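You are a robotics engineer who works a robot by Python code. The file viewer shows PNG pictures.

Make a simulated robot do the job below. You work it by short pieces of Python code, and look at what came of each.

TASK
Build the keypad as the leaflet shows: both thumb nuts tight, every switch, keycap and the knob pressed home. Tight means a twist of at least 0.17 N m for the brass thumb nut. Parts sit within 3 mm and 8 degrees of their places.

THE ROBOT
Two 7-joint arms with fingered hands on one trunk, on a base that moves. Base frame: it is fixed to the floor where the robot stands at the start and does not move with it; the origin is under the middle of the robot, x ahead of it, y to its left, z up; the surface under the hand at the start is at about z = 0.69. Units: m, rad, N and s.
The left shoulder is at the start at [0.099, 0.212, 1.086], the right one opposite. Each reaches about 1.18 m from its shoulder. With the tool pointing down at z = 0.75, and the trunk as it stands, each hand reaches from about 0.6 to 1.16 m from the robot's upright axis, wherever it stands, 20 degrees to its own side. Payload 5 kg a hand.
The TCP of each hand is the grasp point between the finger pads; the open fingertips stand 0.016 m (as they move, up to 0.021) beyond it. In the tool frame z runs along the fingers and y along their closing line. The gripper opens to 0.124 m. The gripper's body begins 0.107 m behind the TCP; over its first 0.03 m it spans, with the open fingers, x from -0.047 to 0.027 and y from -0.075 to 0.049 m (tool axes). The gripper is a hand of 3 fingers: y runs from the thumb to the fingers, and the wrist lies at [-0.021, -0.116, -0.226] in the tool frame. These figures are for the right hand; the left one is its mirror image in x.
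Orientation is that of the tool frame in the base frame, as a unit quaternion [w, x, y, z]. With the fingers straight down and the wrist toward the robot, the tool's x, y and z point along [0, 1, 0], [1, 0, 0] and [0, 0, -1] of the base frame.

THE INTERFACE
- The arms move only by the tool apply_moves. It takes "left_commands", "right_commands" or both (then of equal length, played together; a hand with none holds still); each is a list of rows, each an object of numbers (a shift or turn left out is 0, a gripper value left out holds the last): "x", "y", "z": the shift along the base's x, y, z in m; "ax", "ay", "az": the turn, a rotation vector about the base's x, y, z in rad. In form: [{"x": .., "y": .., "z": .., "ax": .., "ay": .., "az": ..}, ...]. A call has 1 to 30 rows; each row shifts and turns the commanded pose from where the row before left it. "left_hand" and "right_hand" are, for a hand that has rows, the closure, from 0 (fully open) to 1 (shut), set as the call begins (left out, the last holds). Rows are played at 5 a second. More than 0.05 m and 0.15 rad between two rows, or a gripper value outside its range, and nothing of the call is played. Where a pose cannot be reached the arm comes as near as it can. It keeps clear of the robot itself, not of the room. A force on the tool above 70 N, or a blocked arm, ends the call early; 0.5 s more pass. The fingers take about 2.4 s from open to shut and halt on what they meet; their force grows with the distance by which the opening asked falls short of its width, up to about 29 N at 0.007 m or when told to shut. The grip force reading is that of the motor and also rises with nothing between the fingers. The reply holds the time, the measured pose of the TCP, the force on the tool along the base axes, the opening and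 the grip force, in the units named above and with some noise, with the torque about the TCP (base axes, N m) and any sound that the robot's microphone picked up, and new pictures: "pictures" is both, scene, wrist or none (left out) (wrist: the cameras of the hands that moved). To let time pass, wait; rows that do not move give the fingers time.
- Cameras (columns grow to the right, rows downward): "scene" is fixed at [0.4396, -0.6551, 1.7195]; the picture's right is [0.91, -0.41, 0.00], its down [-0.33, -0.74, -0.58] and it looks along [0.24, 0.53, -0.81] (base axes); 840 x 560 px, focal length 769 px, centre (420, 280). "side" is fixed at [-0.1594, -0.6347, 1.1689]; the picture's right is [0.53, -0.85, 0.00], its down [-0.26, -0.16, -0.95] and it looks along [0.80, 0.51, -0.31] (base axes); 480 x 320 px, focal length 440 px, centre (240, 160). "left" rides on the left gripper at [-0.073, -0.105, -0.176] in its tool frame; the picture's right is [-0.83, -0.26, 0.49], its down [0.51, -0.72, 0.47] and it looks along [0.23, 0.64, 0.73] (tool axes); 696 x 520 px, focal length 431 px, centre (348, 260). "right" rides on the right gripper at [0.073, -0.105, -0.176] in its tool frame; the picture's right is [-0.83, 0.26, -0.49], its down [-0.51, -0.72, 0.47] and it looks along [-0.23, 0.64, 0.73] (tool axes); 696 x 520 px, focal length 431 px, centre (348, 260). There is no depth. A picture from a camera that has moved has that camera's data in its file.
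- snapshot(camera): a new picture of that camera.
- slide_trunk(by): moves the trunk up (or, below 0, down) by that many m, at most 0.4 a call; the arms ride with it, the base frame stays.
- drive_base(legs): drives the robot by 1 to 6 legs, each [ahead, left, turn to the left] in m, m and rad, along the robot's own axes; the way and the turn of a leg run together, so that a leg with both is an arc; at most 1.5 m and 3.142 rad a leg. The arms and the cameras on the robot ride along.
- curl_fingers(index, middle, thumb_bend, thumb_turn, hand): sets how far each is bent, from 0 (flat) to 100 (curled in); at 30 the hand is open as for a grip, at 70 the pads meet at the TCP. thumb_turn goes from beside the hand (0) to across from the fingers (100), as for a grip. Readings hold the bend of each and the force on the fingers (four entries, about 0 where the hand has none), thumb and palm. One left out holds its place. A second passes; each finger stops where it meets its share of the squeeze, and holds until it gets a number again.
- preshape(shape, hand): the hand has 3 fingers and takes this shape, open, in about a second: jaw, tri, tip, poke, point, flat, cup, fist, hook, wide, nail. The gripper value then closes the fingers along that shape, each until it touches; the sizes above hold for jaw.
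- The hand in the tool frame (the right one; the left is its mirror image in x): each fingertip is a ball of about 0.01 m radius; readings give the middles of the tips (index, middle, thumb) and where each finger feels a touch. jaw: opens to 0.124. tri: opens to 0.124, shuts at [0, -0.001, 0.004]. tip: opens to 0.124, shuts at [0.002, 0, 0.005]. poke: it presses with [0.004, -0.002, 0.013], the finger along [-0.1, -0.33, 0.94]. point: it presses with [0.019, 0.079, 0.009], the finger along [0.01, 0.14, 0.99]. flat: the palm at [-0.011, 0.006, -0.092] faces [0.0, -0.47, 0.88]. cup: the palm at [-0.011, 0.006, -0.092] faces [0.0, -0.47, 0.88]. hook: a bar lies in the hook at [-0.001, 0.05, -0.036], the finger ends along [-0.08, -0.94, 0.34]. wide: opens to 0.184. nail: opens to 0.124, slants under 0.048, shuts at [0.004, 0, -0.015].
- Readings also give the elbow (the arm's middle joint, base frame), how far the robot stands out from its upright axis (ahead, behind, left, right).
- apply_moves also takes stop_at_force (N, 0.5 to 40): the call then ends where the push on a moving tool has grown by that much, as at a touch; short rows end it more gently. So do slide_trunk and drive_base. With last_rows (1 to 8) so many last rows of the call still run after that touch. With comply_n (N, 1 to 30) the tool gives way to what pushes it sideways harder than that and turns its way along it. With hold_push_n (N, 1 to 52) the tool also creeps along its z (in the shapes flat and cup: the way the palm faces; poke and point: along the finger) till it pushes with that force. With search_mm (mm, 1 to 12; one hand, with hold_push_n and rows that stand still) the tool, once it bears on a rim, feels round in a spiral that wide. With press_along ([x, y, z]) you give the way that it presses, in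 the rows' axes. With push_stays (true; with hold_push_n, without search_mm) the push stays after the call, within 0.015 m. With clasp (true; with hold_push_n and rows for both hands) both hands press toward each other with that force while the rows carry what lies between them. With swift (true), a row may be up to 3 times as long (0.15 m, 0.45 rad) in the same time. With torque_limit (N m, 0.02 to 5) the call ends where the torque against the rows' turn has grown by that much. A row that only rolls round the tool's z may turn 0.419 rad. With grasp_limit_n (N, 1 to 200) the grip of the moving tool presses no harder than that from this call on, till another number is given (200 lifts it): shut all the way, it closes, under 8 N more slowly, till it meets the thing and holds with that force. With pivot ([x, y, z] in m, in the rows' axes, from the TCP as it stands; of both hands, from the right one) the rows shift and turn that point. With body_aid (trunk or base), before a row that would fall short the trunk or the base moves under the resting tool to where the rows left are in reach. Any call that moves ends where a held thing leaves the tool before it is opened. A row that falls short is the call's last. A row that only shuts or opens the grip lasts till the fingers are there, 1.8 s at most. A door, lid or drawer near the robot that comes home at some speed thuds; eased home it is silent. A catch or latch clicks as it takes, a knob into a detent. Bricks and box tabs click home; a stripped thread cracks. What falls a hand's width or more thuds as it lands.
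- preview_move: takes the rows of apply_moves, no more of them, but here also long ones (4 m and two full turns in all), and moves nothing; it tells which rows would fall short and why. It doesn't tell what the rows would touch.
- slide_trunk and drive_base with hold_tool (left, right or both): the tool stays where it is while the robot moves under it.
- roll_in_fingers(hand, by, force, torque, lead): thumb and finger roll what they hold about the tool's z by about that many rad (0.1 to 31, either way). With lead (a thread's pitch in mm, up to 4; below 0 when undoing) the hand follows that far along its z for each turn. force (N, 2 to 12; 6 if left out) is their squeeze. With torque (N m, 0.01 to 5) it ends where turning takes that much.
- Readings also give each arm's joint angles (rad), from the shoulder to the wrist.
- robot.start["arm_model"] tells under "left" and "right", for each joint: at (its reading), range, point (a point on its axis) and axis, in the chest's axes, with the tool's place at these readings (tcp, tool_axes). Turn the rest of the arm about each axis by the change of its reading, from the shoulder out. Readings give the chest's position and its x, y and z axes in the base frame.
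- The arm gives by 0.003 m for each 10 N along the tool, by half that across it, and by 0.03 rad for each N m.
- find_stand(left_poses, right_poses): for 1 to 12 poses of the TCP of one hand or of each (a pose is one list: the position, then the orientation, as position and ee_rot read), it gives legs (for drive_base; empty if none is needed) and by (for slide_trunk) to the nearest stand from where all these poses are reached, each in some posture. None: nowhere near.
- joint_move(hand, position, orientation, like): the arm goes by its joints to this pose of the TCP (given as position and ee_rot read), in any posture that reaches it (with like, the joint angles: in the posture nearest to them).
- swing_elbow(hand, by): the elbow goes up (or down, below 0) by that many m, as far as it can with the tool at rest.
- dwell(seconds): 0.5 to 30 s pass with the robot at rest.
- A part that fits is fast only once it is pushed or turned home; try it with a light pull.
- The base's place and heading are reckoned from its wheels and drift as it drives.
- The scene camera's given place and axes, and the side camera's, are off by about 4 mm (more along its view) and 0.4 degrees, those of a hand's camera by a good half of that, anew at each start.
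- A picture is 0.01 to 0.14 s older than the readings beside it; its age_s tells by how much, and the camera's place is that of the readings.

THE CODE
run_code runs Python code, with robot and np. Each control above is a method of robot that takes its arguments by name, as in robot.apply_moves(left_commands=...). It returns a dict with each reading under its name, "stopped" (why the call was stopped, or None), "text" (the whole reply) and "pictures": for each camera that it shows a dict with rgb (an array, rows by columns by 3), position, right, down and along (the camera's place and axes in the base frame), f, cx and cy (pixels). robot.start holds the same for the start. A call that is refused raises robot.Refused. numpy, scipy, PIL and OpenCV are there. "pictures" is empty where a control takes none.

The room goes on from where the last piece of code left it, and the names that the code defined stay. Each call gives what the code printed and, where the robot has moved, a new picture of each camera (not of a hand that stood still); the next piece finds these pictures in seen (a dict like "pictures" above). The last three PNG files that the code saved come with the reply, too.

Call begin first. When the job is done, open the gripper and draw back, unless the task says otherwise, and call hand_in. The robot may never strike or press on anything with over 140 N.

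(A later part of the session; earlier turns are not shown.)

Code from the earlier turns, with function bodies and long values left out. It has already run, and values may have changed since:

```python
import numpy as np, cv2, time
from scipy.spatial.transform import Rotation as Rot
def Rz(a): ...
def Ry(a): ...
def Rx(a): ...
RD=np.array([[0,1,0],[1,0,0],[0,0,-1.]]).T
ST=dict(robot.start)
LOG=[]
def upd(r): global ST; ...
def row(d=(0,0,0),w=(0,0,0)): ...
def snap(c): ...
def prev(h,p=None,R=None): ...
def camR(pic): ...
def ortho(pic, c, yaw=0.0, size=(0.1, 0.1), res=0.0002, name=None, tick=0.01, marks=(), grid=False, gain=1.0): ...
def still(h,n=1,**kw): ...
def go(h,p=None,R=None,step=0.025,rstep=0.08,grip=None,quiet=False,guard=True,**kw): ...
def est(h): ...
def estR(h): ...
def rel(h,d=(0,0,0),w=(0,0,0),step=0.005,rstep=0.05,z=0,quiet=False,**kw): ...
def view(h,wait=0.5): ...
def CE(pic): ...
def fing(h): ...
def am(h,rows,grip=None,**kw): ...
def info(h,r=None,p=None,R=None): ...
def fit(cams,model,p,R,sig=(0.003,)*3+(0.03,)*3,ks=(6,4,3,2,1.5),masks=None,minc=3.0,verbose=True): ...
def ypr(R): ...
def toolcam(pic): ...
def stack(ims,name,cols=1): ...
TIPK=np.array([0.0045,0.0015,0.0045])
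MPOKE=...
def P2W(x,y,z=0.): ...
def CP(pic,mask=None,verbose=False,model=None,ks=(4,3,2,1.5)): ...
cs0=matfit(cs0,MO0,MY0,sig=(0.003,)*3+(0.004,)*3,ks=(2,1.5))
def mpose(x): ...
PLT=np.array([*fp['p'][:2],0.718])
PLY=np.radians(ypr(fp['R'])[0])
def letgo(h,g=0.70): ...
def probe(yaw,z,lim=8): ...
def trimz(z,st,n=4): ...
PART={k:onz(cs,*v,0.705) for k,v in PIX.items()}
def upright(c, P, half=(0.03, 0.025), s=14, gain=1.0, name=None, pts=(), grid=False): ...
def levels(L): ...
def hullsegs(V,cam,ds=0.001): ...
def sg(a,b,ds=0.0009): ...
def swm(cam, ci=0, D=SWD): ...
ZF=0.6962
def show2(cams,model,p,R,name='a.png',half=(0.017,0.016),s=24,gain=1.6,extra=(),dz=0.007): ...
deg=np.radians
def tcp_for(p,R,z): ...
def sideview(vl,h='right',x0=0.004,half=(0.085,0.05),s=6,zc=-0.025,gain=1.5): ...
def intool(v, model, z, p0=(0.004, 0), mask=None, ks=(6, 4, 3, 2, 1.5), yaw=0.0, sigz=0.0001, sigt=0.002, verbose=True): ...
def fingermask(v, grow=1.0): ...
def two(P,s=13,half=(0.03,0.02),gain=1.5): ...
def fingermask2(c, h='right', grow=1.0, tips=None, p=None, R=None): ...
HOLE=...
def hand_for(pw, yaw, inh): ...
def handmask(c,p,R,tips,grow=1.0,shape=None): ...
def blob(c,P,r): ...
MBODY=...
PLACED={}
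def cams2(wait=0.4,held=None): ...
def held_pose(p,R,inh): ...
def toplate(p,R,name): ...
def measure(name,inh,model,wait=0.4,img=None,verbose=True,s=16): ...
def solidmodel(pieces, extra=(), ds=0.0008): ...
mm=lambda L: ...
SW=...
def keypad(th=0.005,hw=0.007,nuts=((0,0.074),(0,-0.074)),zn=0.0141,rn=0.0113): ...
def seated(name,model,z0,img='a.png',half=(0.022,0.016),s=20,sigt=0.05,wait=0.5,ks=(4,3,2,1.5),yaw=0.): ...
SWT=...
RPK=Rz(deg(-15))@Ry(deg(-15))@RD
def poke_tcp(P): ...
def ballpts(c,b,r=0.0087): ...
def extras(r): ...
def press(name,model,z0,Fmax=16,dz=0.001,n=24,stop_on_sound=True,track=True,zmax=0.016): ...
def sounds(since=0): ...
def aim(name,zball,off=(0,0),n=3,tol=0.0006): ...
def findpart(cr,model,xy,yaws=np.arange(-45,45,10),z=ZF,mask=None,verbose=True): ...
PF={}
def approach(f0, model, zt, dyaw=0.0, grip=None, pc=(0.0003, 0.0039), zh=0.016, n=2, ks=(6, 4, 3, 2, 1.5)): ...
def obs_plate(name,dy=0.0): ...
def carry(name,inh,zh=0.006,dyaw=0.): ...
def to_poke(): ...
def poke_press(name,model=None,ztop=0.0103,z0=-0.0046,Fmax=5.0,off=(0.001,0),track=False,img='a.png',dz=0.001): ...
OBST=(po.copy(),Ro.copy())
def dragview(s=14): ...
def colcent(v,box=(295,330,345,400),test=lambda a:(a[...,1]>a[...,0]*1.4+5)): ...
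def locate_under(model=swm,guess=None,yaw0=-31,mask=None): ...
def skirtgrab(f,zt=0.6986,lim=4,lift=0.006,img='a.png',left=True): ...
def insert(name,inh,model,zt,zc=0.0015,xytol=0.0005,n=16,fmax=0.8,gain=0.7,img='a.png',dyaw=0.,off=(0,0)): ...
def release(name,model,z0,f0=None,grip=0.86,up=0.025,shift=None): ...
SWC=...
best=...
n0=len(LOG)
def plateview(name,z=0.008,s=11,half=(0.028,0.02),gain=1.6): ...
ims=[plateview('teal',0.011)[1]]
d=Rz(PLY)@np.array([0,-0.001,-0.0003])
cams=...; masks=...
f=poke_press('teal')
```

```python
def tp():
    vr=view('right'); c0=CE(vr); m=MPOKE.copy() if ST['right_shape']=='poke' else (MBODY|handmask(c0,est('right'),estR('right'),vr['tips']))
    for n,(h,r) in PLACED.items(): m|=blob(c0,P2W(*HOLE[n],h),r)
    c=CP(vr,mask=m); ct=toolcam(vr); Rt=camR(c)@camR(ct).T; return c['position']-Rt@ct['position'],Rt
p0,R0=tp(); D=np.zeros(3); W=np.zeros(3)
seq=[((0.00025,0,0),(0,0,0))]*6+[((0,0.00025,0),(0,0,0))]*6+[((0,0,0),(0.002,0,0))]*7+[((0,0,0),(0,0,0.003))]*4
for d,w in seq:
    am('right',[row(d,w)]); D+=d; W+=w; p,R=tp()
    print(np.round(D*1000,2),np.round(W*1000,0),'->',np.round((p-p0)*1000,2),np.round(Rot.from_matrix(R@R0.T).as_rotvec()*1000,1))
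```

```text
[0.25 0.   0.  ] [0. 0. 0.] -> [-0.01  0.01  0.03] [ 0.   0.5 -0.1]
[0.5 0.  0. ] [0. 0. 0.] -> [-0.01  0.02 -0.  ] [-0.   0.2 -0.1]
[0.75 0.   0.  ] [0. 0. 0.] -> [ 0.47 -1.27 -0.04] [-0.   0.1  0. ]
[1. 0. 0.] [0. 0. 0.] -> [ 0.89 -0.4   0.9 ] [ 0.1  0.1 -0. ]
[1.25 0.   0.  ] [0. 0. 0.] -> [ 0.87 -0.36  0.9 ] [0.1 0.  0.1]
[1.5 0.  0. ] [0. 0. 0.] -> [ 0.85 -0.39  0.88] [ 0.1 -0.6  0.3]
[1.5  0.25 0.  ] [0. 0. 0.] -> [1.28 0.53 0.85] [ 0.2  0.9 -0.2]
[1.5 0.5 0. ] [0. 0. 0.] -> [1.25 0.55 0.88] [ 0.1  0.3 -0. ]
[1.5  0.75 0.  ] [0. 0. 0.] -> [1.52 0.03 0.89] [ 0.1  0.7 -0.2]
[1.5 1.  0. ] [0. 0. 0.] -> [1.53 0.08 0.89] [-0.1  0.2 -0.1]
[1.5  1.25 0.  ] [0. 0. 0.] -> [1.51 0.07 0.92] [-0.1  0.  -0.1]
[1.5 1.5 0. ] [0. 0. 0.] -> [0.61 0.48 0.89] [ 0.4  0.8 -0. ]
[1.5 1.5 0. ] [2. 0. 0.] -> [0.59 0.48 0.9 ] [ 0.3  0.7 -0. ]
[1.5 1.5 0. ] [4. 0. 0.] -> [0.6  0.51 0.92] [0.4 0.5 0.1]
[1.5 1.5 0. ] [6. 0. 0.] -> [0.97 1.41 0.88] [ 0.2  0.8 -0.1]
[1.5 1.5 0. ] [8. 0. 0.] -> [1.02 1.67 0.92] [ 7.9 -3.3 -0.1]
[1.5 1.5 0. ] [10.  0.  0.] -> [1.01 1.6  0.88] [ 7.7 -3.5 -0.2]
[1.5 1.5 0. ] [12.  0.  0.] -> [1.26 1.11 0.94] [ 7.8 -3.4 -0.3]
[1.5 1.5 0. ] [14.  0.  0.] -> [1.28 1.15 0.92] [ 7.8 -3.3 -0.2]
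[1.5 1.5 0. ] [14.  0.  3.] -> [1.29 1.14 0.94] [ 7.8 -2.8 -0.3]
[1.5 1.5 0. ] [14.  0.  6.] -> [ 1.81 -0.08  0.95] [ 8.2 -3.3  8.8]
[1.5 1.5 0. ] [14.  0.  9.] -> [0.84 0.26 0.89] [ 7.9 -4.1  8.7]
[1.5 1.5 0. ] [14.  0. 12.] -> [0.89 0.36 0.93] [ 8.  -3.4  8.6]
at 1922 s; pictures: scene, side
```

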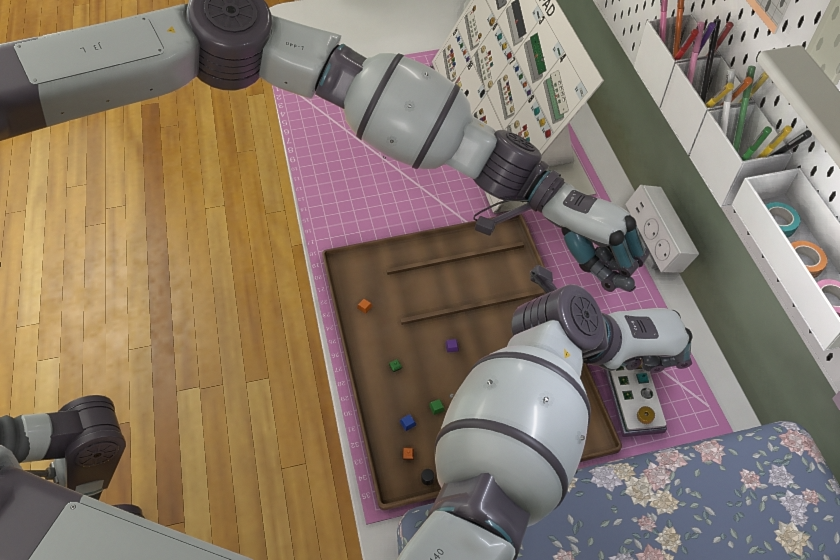

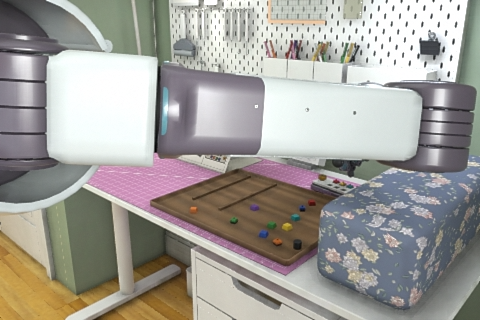

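```python
def approach2(f0,model,hp,pitch,dyaw,grip,pc=(0.0,0.0039,0.0055),zh=0.018,ks=(6,4,3,2,1.5),zf=ZF,fixyaw=None):
    # brings the pinch point pc (upright hand frame) to height hp over the part's origin
    def pose(f,dz):
        ya=deg(ypr(f['R'])[0])+dyaw if fixyaw is None else fixyaw
        Q=Rz(ya)@Ry(-pitch); return np.array([f['p'][0],f['p'][1],zf+hp+dz])-Q@np.array(pc),Q@RD
    p,R=pose(f0,zh)
    if np.linalg.norm(est('right')-p)>0.02: go('right',p+[0,0,0.015],R,step=0.015,rstep=0.06,quiet=True,grip=grip)
    go('right',p,R,step=0.005,quiet=True,stop_at_force=2.5,grip=grip); ests=[]
    for dz in (0.007,0.0):
        vr=view('right'); cr=CE(vr); mk=handmask(cr,est('right'),estR('right'),vr['tips'])|MBODY
        f=findpart(cr,model,f0['p'],[ypr(f0['R'])[0]],z=zf,mask=mk,verbose=False)
        print('  part',f['p'],'yaw %.1f'%ypr(f['R'])[0],'inl',f['inl'],f['n'])
        if f['inl']>0.5*f['n'] and f['n']>25: f0=f
        p,R=pose(f0,dz); r=go('right',p,R,step=0.003,quiet=True,stop_at_force=2)
        if r['stopped']: break
    info('right'); return f0
def inhand(model,f,lift,mask=None,ks=(4,3,2,1.5),wait=0.5):
    vr=view('right',wait); cr=CE(vr); p,R=est('right'),estR('right'); Q=R@RD.T
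    mk=handmask(cr,p,R,vr['tips'])|MBODY
    g=fit([cr],model,f['p']+[0,0,lift],f['R'],sig=(0.002,0.002,0.0003,0.03,0.03,0.1),masks=[mk],ks=ks,verbose=False)
    inh=dict(p=Q.T@(g['p']-p),R=Q.T@g['R'],Q0=Q.copy()); inh['yaw']=deg(ypr(g['R'])[0]-ypr(Q)[0]); inh['pitch']=-deg(ypr(Q)[1])
    print('  in hand',np.round(inh['p']*1000,1),'yaw %.1f'%np.degrees(inh['yaw']),'tilt',np.round(ypr(g['R'])[1:],1),'inl',g['inl'],g['n']); return inh
def hand_for(pw,yaw,inh):
    Q=Rz(yaw-inh['yaw'])@Ry(-inh.get('pitch',0)); return np.asarray(pw)-Q@inh['p'], Q@RD
def skirtgrab(f,pitch=deg(8),hp=0.0079,xo=0.0039,lim=4,lift=0.006,img='a.png',left=True):
    f=approach2(f,swm,hp,pitch,deg(-5),0.83,pc=(0,xo,0.0055))
    P=f['p']+[0,0,0.008]
    still('right',3,grip=0.89); i1,vr,vl=two(P,s=14,half=(0.028,0.018)); p0=est('right')
    r=still('right',8,grip=1.0,grasp_limit_n=lim); info('right',r); fing('right')
    if min(ST['right_finger forces'][0],ST['right_finger forces'][4])>2: rel('right',(0,0,lift),step=0.002,quiet=True); fing('right')
    i2,vr,vl=two(P+[0,0,lift],s=14,half=(0.028,0.018))
    stack(i1+i2 if left else [i1[0],i2[0]],img,2)
    return inhand(swm,f,est('right')[2]-p0[2],wait=0)
def to_nail(p,yaw,pitch=deg(8),z=0.76,grip=0.83):
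    if est('right')[2]<z-0.003: go('right',[*est('right')[:2],z],estR('right'),step=0.01,quiet=True)
    R=Rz(yaw)@Ry(-pitch)@RD
    go('right',[p[0],p[1]-0.004,z],R,step=0.02,rstep=0.07,quiet=True)
    if ST['right_shape']!='nail': upd(robot.preshape(shape='nail',hand='right')); still('right',8,grip=grip)
f=PF['sw_purple']; to_nail(f['p'],deg(8))
go('left',OBST[0]+[0.03,0.06,0],OBST[1],step=0.015,stop_at_force=3)
INH=skirtgrab(f)
```

```text
L t=1931.7 p=[ 0.933  -0.1664  0.7803] est=[ 0.9323 -0.1671  0.7805] F=[1.0, -0.6, 0.5] T=[0.01, -0.01, 0.03] gap=0.0000 gf=0.2 elz=1.02 eR=[0.001, -0.002, 0.001]
  part [ 0.8548 -0.2802  0.6962] yaw 6.4 inl 27 56
  part [ 0.8557 -0.279   0.6962] yaw 12.8 inl 48 60
R t=1936.9 p=[ 0.8567 -0.2837  0.6987] est=[ 0.857  -0.283   0.6987] F=[-0.6, -0.1, 0.4] T=[-0.03, 0.01, -0.01] gap=0.0225 gf=0.0 elz=1.03
R t=1941.4 p=[ 0.8566 -0.2837  0.6992] est=[ 0.8569 -0.2831  0.6988] F=[0.4, -0.4, -0.2] T=[0.0, -0.04, -0.01] gap=0.0058 gf=4.2 elz=1.03 |left_mean force: [-0.05, -0.05, 0.19] |right_mean force: [-0.01, -0.2, 0.56] |right_touch: [[0.0002, 0.0068, -0.0058], None, [-0.0016, -0.0075, -0.0053]]
  tips [[0.0057, 0.0126, -0.0139], [-0.0131, -0.005, -0.067], [0.0026, -0.0153, -0.0164]] forces [5.0, 0.1, 0.0, 0.0, 5.0, 0.0] gap 0.0058 gf 4.2
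  tips [[0.0057, 0.0126, -0.0139], [-0.0131, -0.005, -0.067], [0.0026, -0.0153, -0.0164]] forces [4.9, 0.0, 0.1, 0.1, 4.7, 0.0] gap 0.0058 gf 3.8
  in hand [-1.8  3.9 -2.3] yaw 5.0 tilt [ 0.1 -1.1] inl 41 45
at 1943 s; pictures: scene, right, left, side, a.png
```

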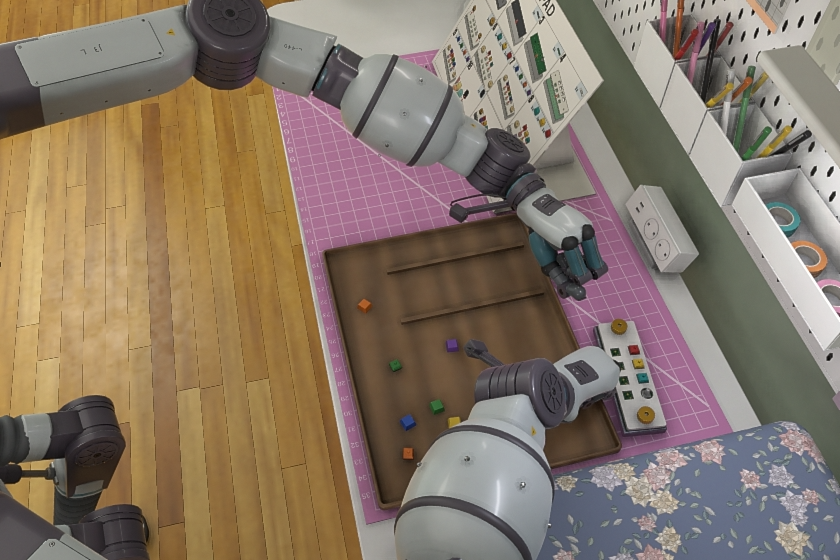

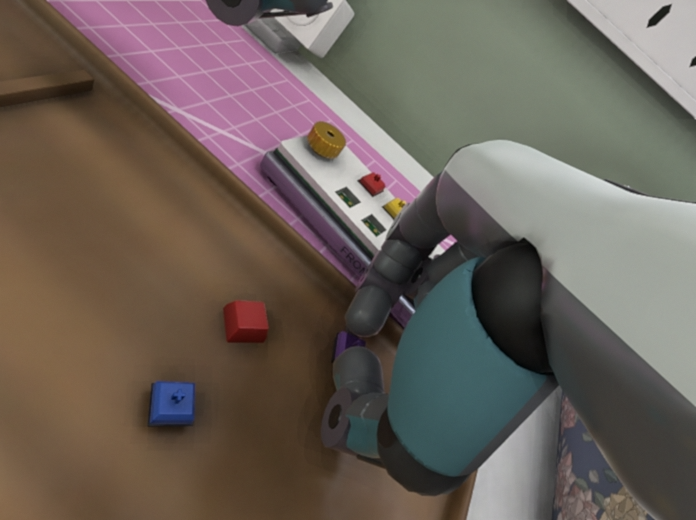

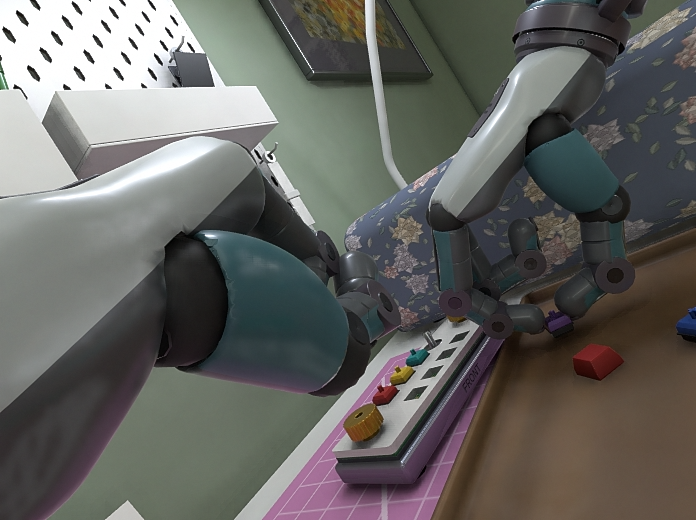

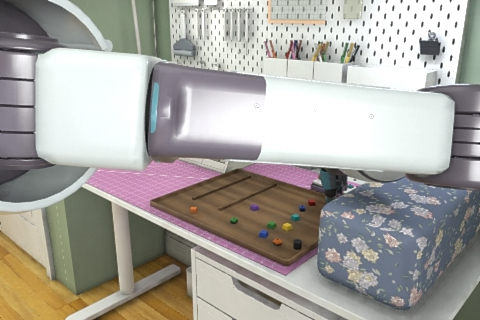

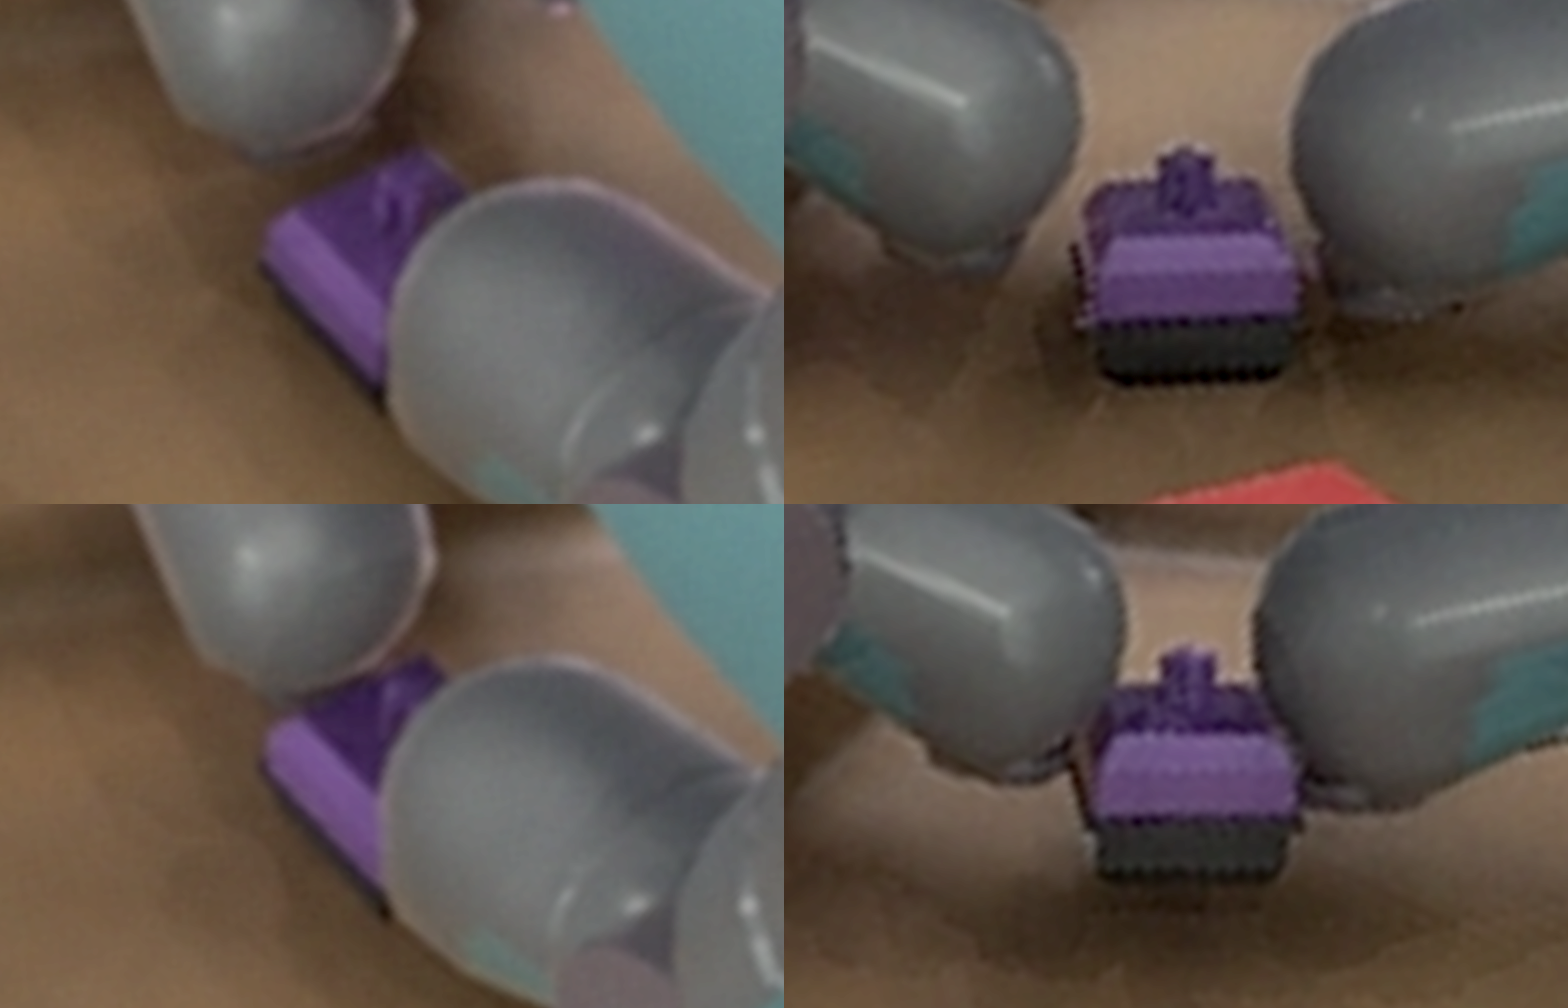

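```python
def insert(name,inh,model,zt,zc=0.0015,tol=0.00055,n=14,fmax=0.9,img='a.png',dyaw=0.,off=(0,0),zin=0.0):
    g0=ST['right_finger_gap']; why='steps'; Cs=np.zeros(3); O=[]; tg=P2W(HOLE[name][0]+off[0],HOLE[name][1]+off[1]); Rp=Rz(PLY)
    def mv(d,w=(0,0,0)):
        nonlocal Cs
        r=am('right',[row(d,w)]); Cs=Cs+d
        if extras(r): print('   ',extras(r))
        return r
    for i in range(n):
        f=measure(name,inh,model,verbose=False); F=np.array(ST['right_mean force']); Q=f['Rt']@RD.T
        e=Rp.T@(f['p']-tg); z=e[2]; da=PLY+dyaw-deg(ypr(f['R'])[0])
        print('  seen',np.round(e*1000,2),np.round(ypr(Rp.T@f['R']),1),'inl',f['inl'],f['n'],'F',np.round(F,1))
        if abs(ST['right_finger_gap']-g0)>0.003: why='slipped'; break
        if np.linalg.norm(e[:2])>0.006 or f['inl']<0.4*f['n']: why='lost'; break
        if F[2]>fmax+0.3 or np.linalg.norm(F[:2])>1.8: why='force'; break
        k=0.7 if i<2 else 0.4
        inh['p']=(1-k)*inh['p']+k*Q.T@(f['p']-f['pt']); inh['R']=Q.T@f['R']
        if i>=1: O.append((f['pt']+Q@inh['p'])[:2]-Cs[:2])
        eh=Rp.T@(f['pt']+Q@inh['p']-tg)
        if i>=3 and np.abs(eh[:2]).max()<tol and abs(da)<0.03 and z<zc+0.0009: why='centred'; break
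        d=np.zeros(3); d[:2]=tg[:2]-(np.mean(O[-6:],0)+Cs[:2]) if O else (tg-f['p'])[:2]
        if np.linalg.norm(d[:2])<0.00015 and np.abs(eh[:2]).max()>=tol and z<zc+0.0009: d[:2]=-(Rp@eh)[:2]*0.4
        d[2]=-min(0.0015,max(0.0007,(z-zc)*0.45)) if z>zc+0.0009 else (0.0007 if z<zc-0.0009 else 0)
        w=np.array([0,0,da*0.7 if abs(da)>0.02 else 0]); d+=np.cross(w,f['pt']-f['p'])
        if mv(d,w)['stopped']: why='stopped'; break
    if why=='centred':
        why='steps down'
        for j in range(14):
            if eh[2]<zt+0.0004: why='down'; break
            bad=np.abs(eh[:2]).max()>tol+0.00025 and eh[2]>zin-0.0003
            d=np.array([0,0,-0.001])
            if bad: d=-(Rp@eh)*0.45; d[2]=0.0006 if eh[2]<zin+0.0003 else 0
            r=mv(d); cams,masks,pt,Rt=cams2(0.5,tg); eh=Rp.T@(held_pose(pt,Rt,inh)[0]-tg); F=np.array(ST['right_mean force'])
            print('   hand',np.round(eh*1000,2),'F',np.round(F,1),ST['right_finger_gap'],ST['right_finger forces'][0],ST['right_finger forces'][4])
            if r['stopped'] or abs(ST['right_finger_gap']-g0)>0.003: why='slipped'; break
            if F[2]>fmax: why='down' if eh[2]<zin-0.0005 else 'force'; break
    print('  insert ends:',why); f['why']=why
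    if img: f['ims']=plateview(name,zt+0.007,14,(0.028,0.018)); stack(f['ims'],img,2)
    return f
n0=len(LOG)
carry('purple',INH,zh=0.007)
f=insert('purple',INH,SW,-0.0015)
if f['why']=='down': f=release('purple',SWT,-0.0044,f)
print(sounds(n0))
```

```text
R t=1952.2 p=[ 0.9501 -0.2426  0.7285] est=[ 0.9496 -0.2434  0.7278] F=[0.5, 0.2, 0.2] T=[0.0, 0.0, -0.02] gap=0.0058 gf=4.1 elz=1.03 eR=[-0.003, -0.0, -0.0] |right_touch: [[-0.0004, 0.0066, -0.0061], None, [-0.0012, -0.0075, -0.0046]]
  seen [ 1.74 -0.27  7.42] [ 0.5 -2.2  0.3] inl 104 135 F [-0.1  0.1 -0.1]
  seen [0.15 0.05 6.21] [ 0.1 -2.   0.6] inl 110 136 F [-0.1 -0.2 -0.1]
  seen [-0.19 -0.94  4.23] [-0.4 -1.1 -0.1] inl 114 138 F [-0.4  0.2  0.1]
  seen [-0.03 -0.16  3.11] [-0.6 -1.3 -0.8] inl 108 138 F [ 0.1 -0.   0.3]
  seen [-0.15 -0.14  2.2 ] [-0.5 -0.8 -0.4] inl 112 138 F [-0.2 -0.1  0.1]
   hand [0.05 0.93 1.02] F [-0.1  0.1 -0.3] 0.0058 5.0 4.7
   hand [-0.05 -0.08  2.  ] F [-0.1 -0.3  0.1] 0.0058 4.8 4.8
   hand [-0.08 -0.07  0.92] F [0.7 0.4 0.4] 0.0058 4.9 4.8
   hand [-0.1  -0.04 -0.1 ] F [ 0.1 -0.6 -0.2] 0.0058 5.0 4.8
    [('stopped in row 1 (right hand)', 'the held thing left the tool; the commanded pose is now the measured one')]
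   hand [-0.11 -0.01 -1.13] F [0.1 0.2 1. ] 0.0 2.3 1.7
  insert ends: slipped
[]
at 1962 s; pictures: scene, right, left, side, a.png
```

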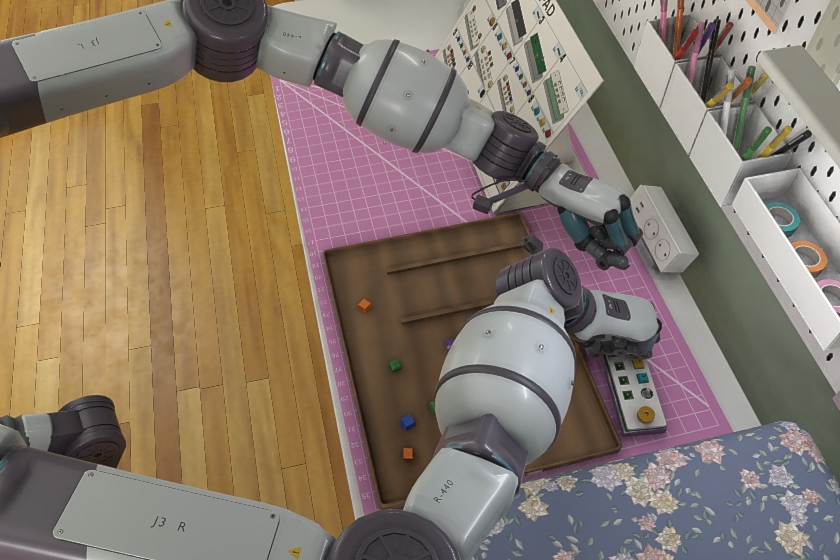

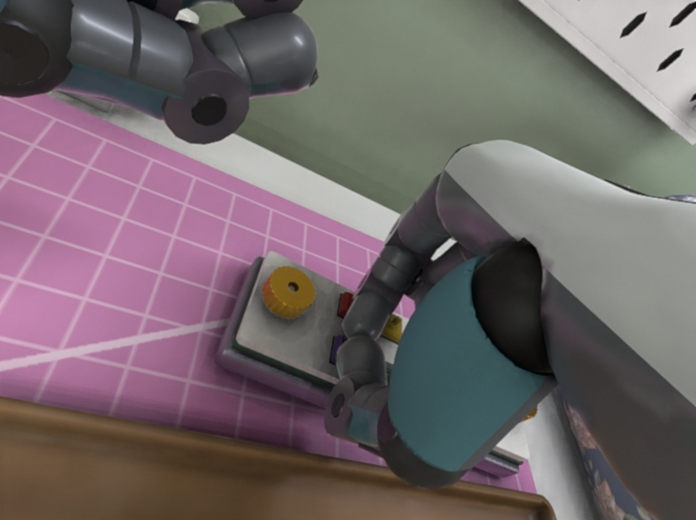

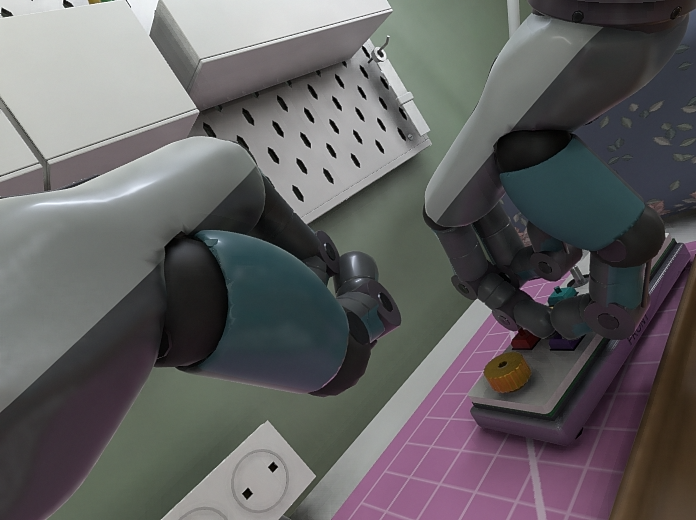

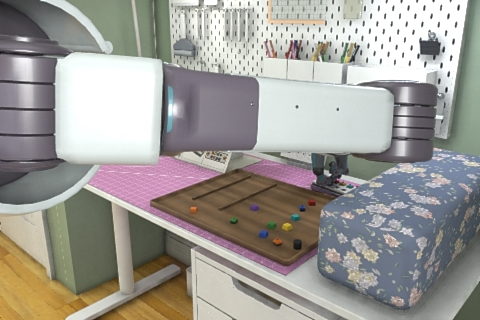

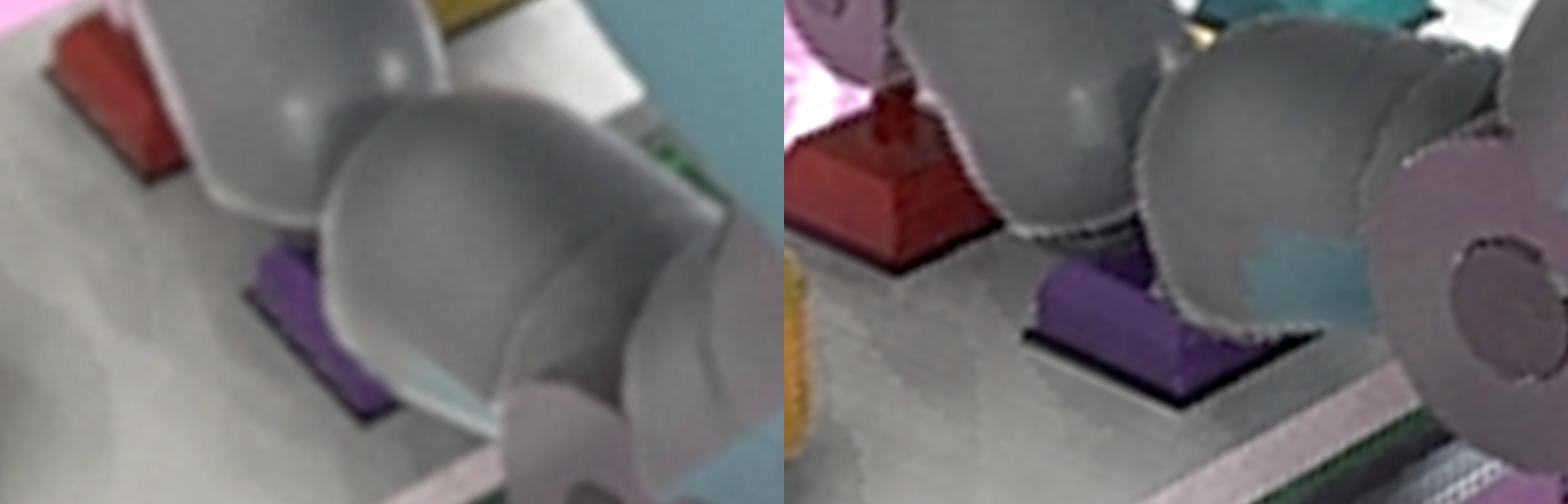

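```python
f=release('purple',SWT,-0.0044,None,grip=0.94)
if f is not None and abs(f['p'][2]-PLT[2]+0.0046)<0.0005 and f['inl']>0.8*f['n']:
    PLACED['purple']=(0.004,0.0115); f=poke_press('purple')
print(sounds(n0))
```

```text
open 0.0074 [-0.15, 0.05, 0.5] [0.1, 0.0, 0.1, 0.0, 0.0, 0.1] []
  purple sits at [ 0.57 -0.5  -4.99] [-0.1 -0.9 -0.5] inl 183 185 plate [97, 175] [-0.1  0.6]
  ball [ 1.82 -1.68 23.89] [129, 240]
  ball [ 1.02 -0.56 20.5 ] [118, 235]
  -1.0 F [-0.1 -0.2  0.1]  []
  -2.2 F [ 0.3 -0.1 -0. ]  []
  -3.1 F [ 0.5 -0.5  0.7]  []
  -4.0 F [ 0.2 -0.3  1.6]  []
  -4.8 F [ 0.  -0.3  3.2]  [('heard', 'snap')]
  purple sits at [ 0.36 -0.2  -4.73] [ 0.1 -0.7 -0.2] inl 203 223 plate [148, 282] [-0.1  0.5]
  [('time_s: 1979.1', 'heard: snap')]
[('time_s: 1979.1', 'heard: snap')]
at 1982 s; pictures: scene, right, side, a.png
```

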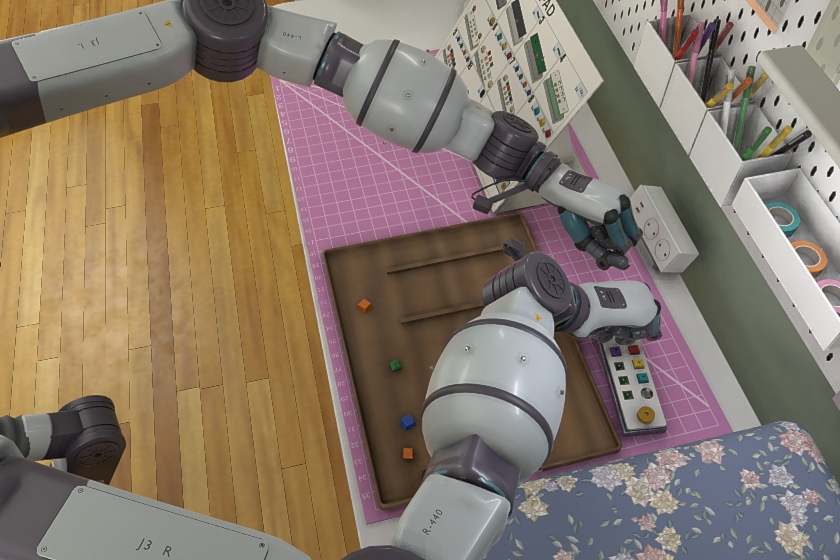

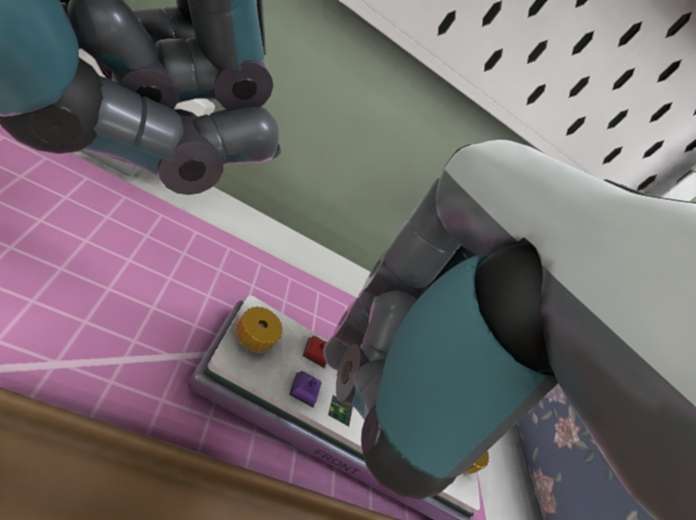

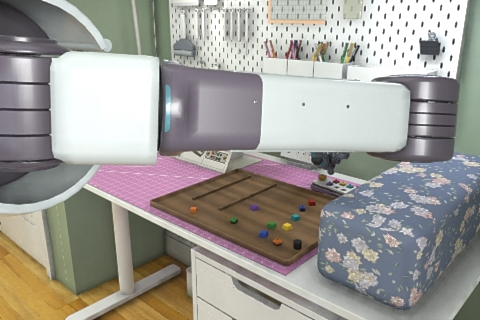

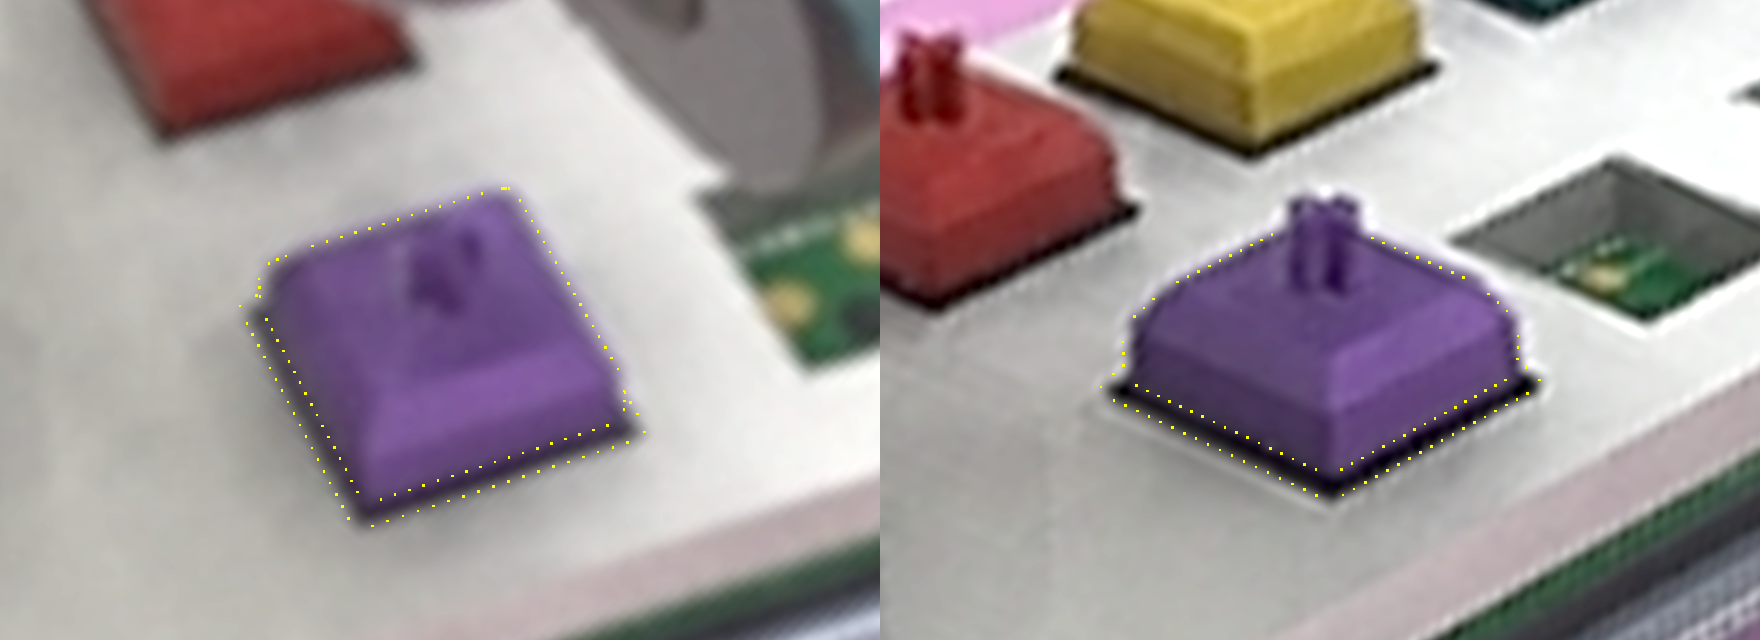

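```python
to_nail((0.80,-0.26),0.,z=0.765)
R=Rz(0)@Ry(deg(-8))@RD; prev('right',np.array([0.65,-0.29,0.76]),R)
go('right',(0.66,-0.30,0.775),R,step=0.02)
vr=view('right'); cr=CE(vr)
ortho(cr,(0.655,-0.245,0.703),size=(0.18,0.2),res=0.0002,name='a.png',gain=1.5,marks=[PART[k] for k in ('sw_orange','knob','cap_blue','cap_green','cap_yellow','cap_teal')]);
```

```text
every row is in reach
right fingertips at the last pose, as now bent (base frame): [[0.668, -0.284, 0.778], [0.637, -0.302, 0.816], [0.626, -0.286, 0.775]]
R t=1993.3 p=[ 0.6569 -0.2995  0.7789] est=[ 0.6582 -0.3002  0.7778] F=[0.8, 0.6, 0.3] T=[-0.02, 0.0, -0.01] gap=0.0220 gf=0.1 elz=1.07 eR=[-0.001, 0.002, -0.002]
at 1994 s; pictures: scene, right, side, a.png
```

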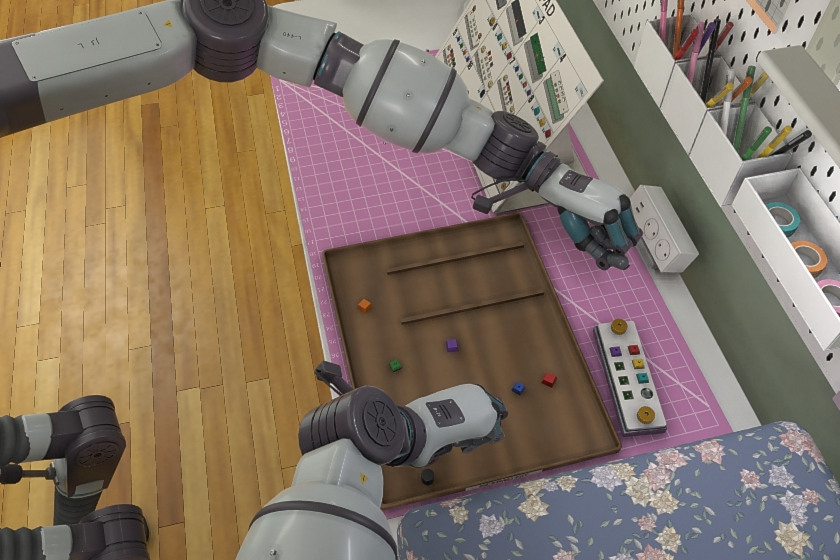

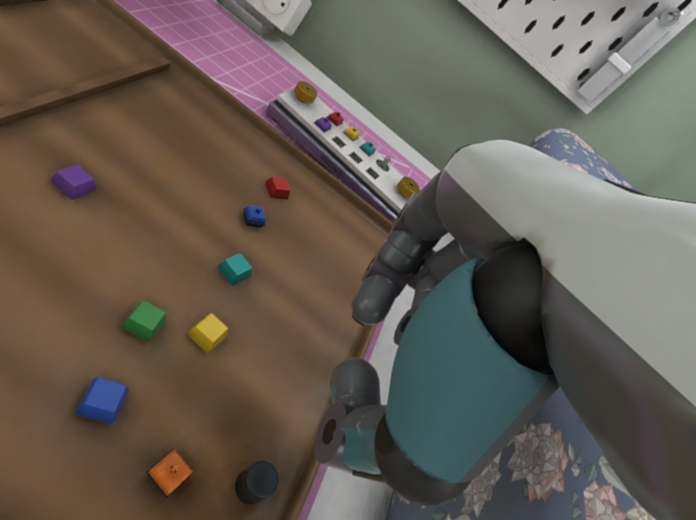

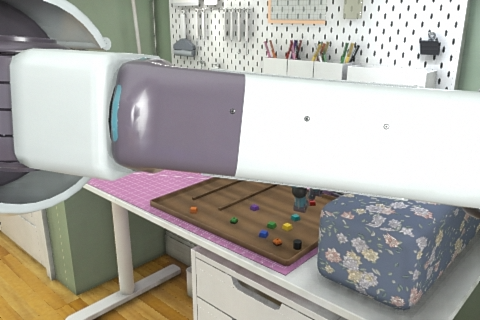

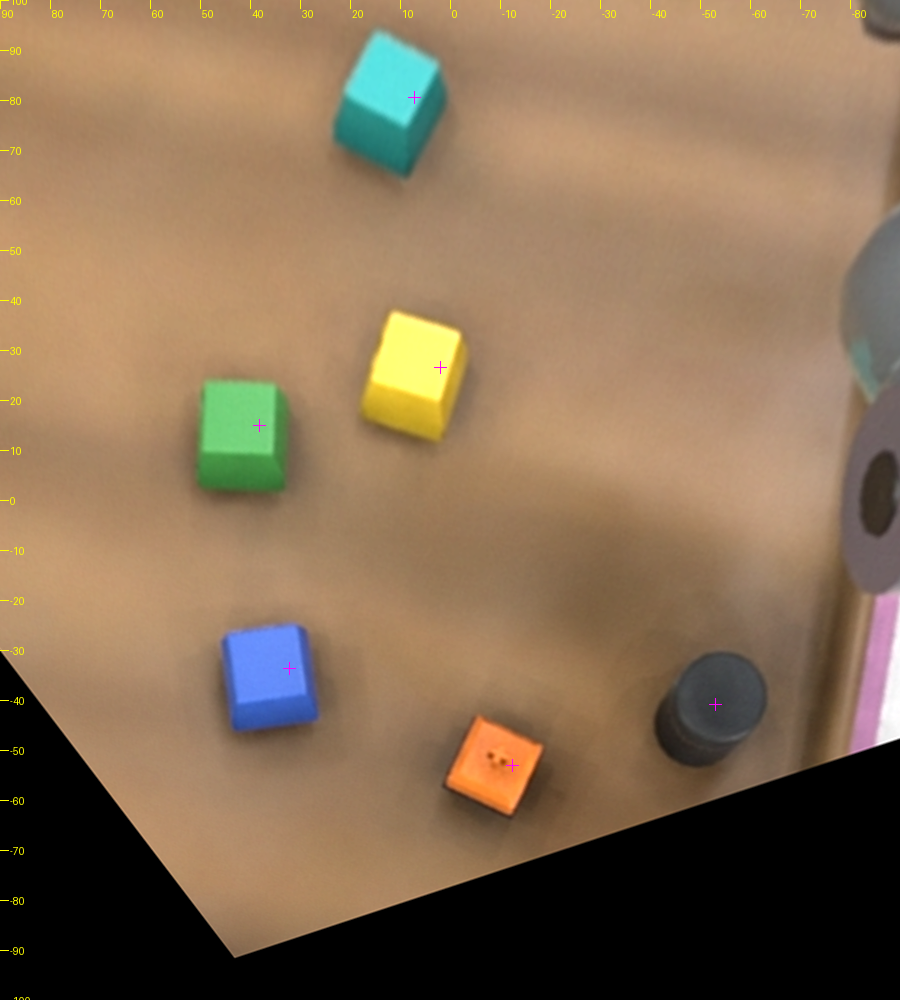

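```python
PF['sw_orange']=findpart(cr,swm,(0.6015,-0.254),[-32,-26,-20])
go('right',(0.74,-0.31,0.80),R,step=0.02,quiet=True)
cs=dict(cs0); cs['rgb']=snap('scene')['rgb']; cs.pop('_r',None)
ortho(cs,(0.61,-0.17,0.707),size=(0.42,0.2),res=0.0003,name='a.png',gain=1.3,marks=[PF['sw_orange']['p']],grid=True,tick=0.02);
```

```text
part [ 0.6015 -0.2538  0.6962] yaw -25.2 inl 60 77
at 1996 s; pictures: scene, right, side, a.png
```

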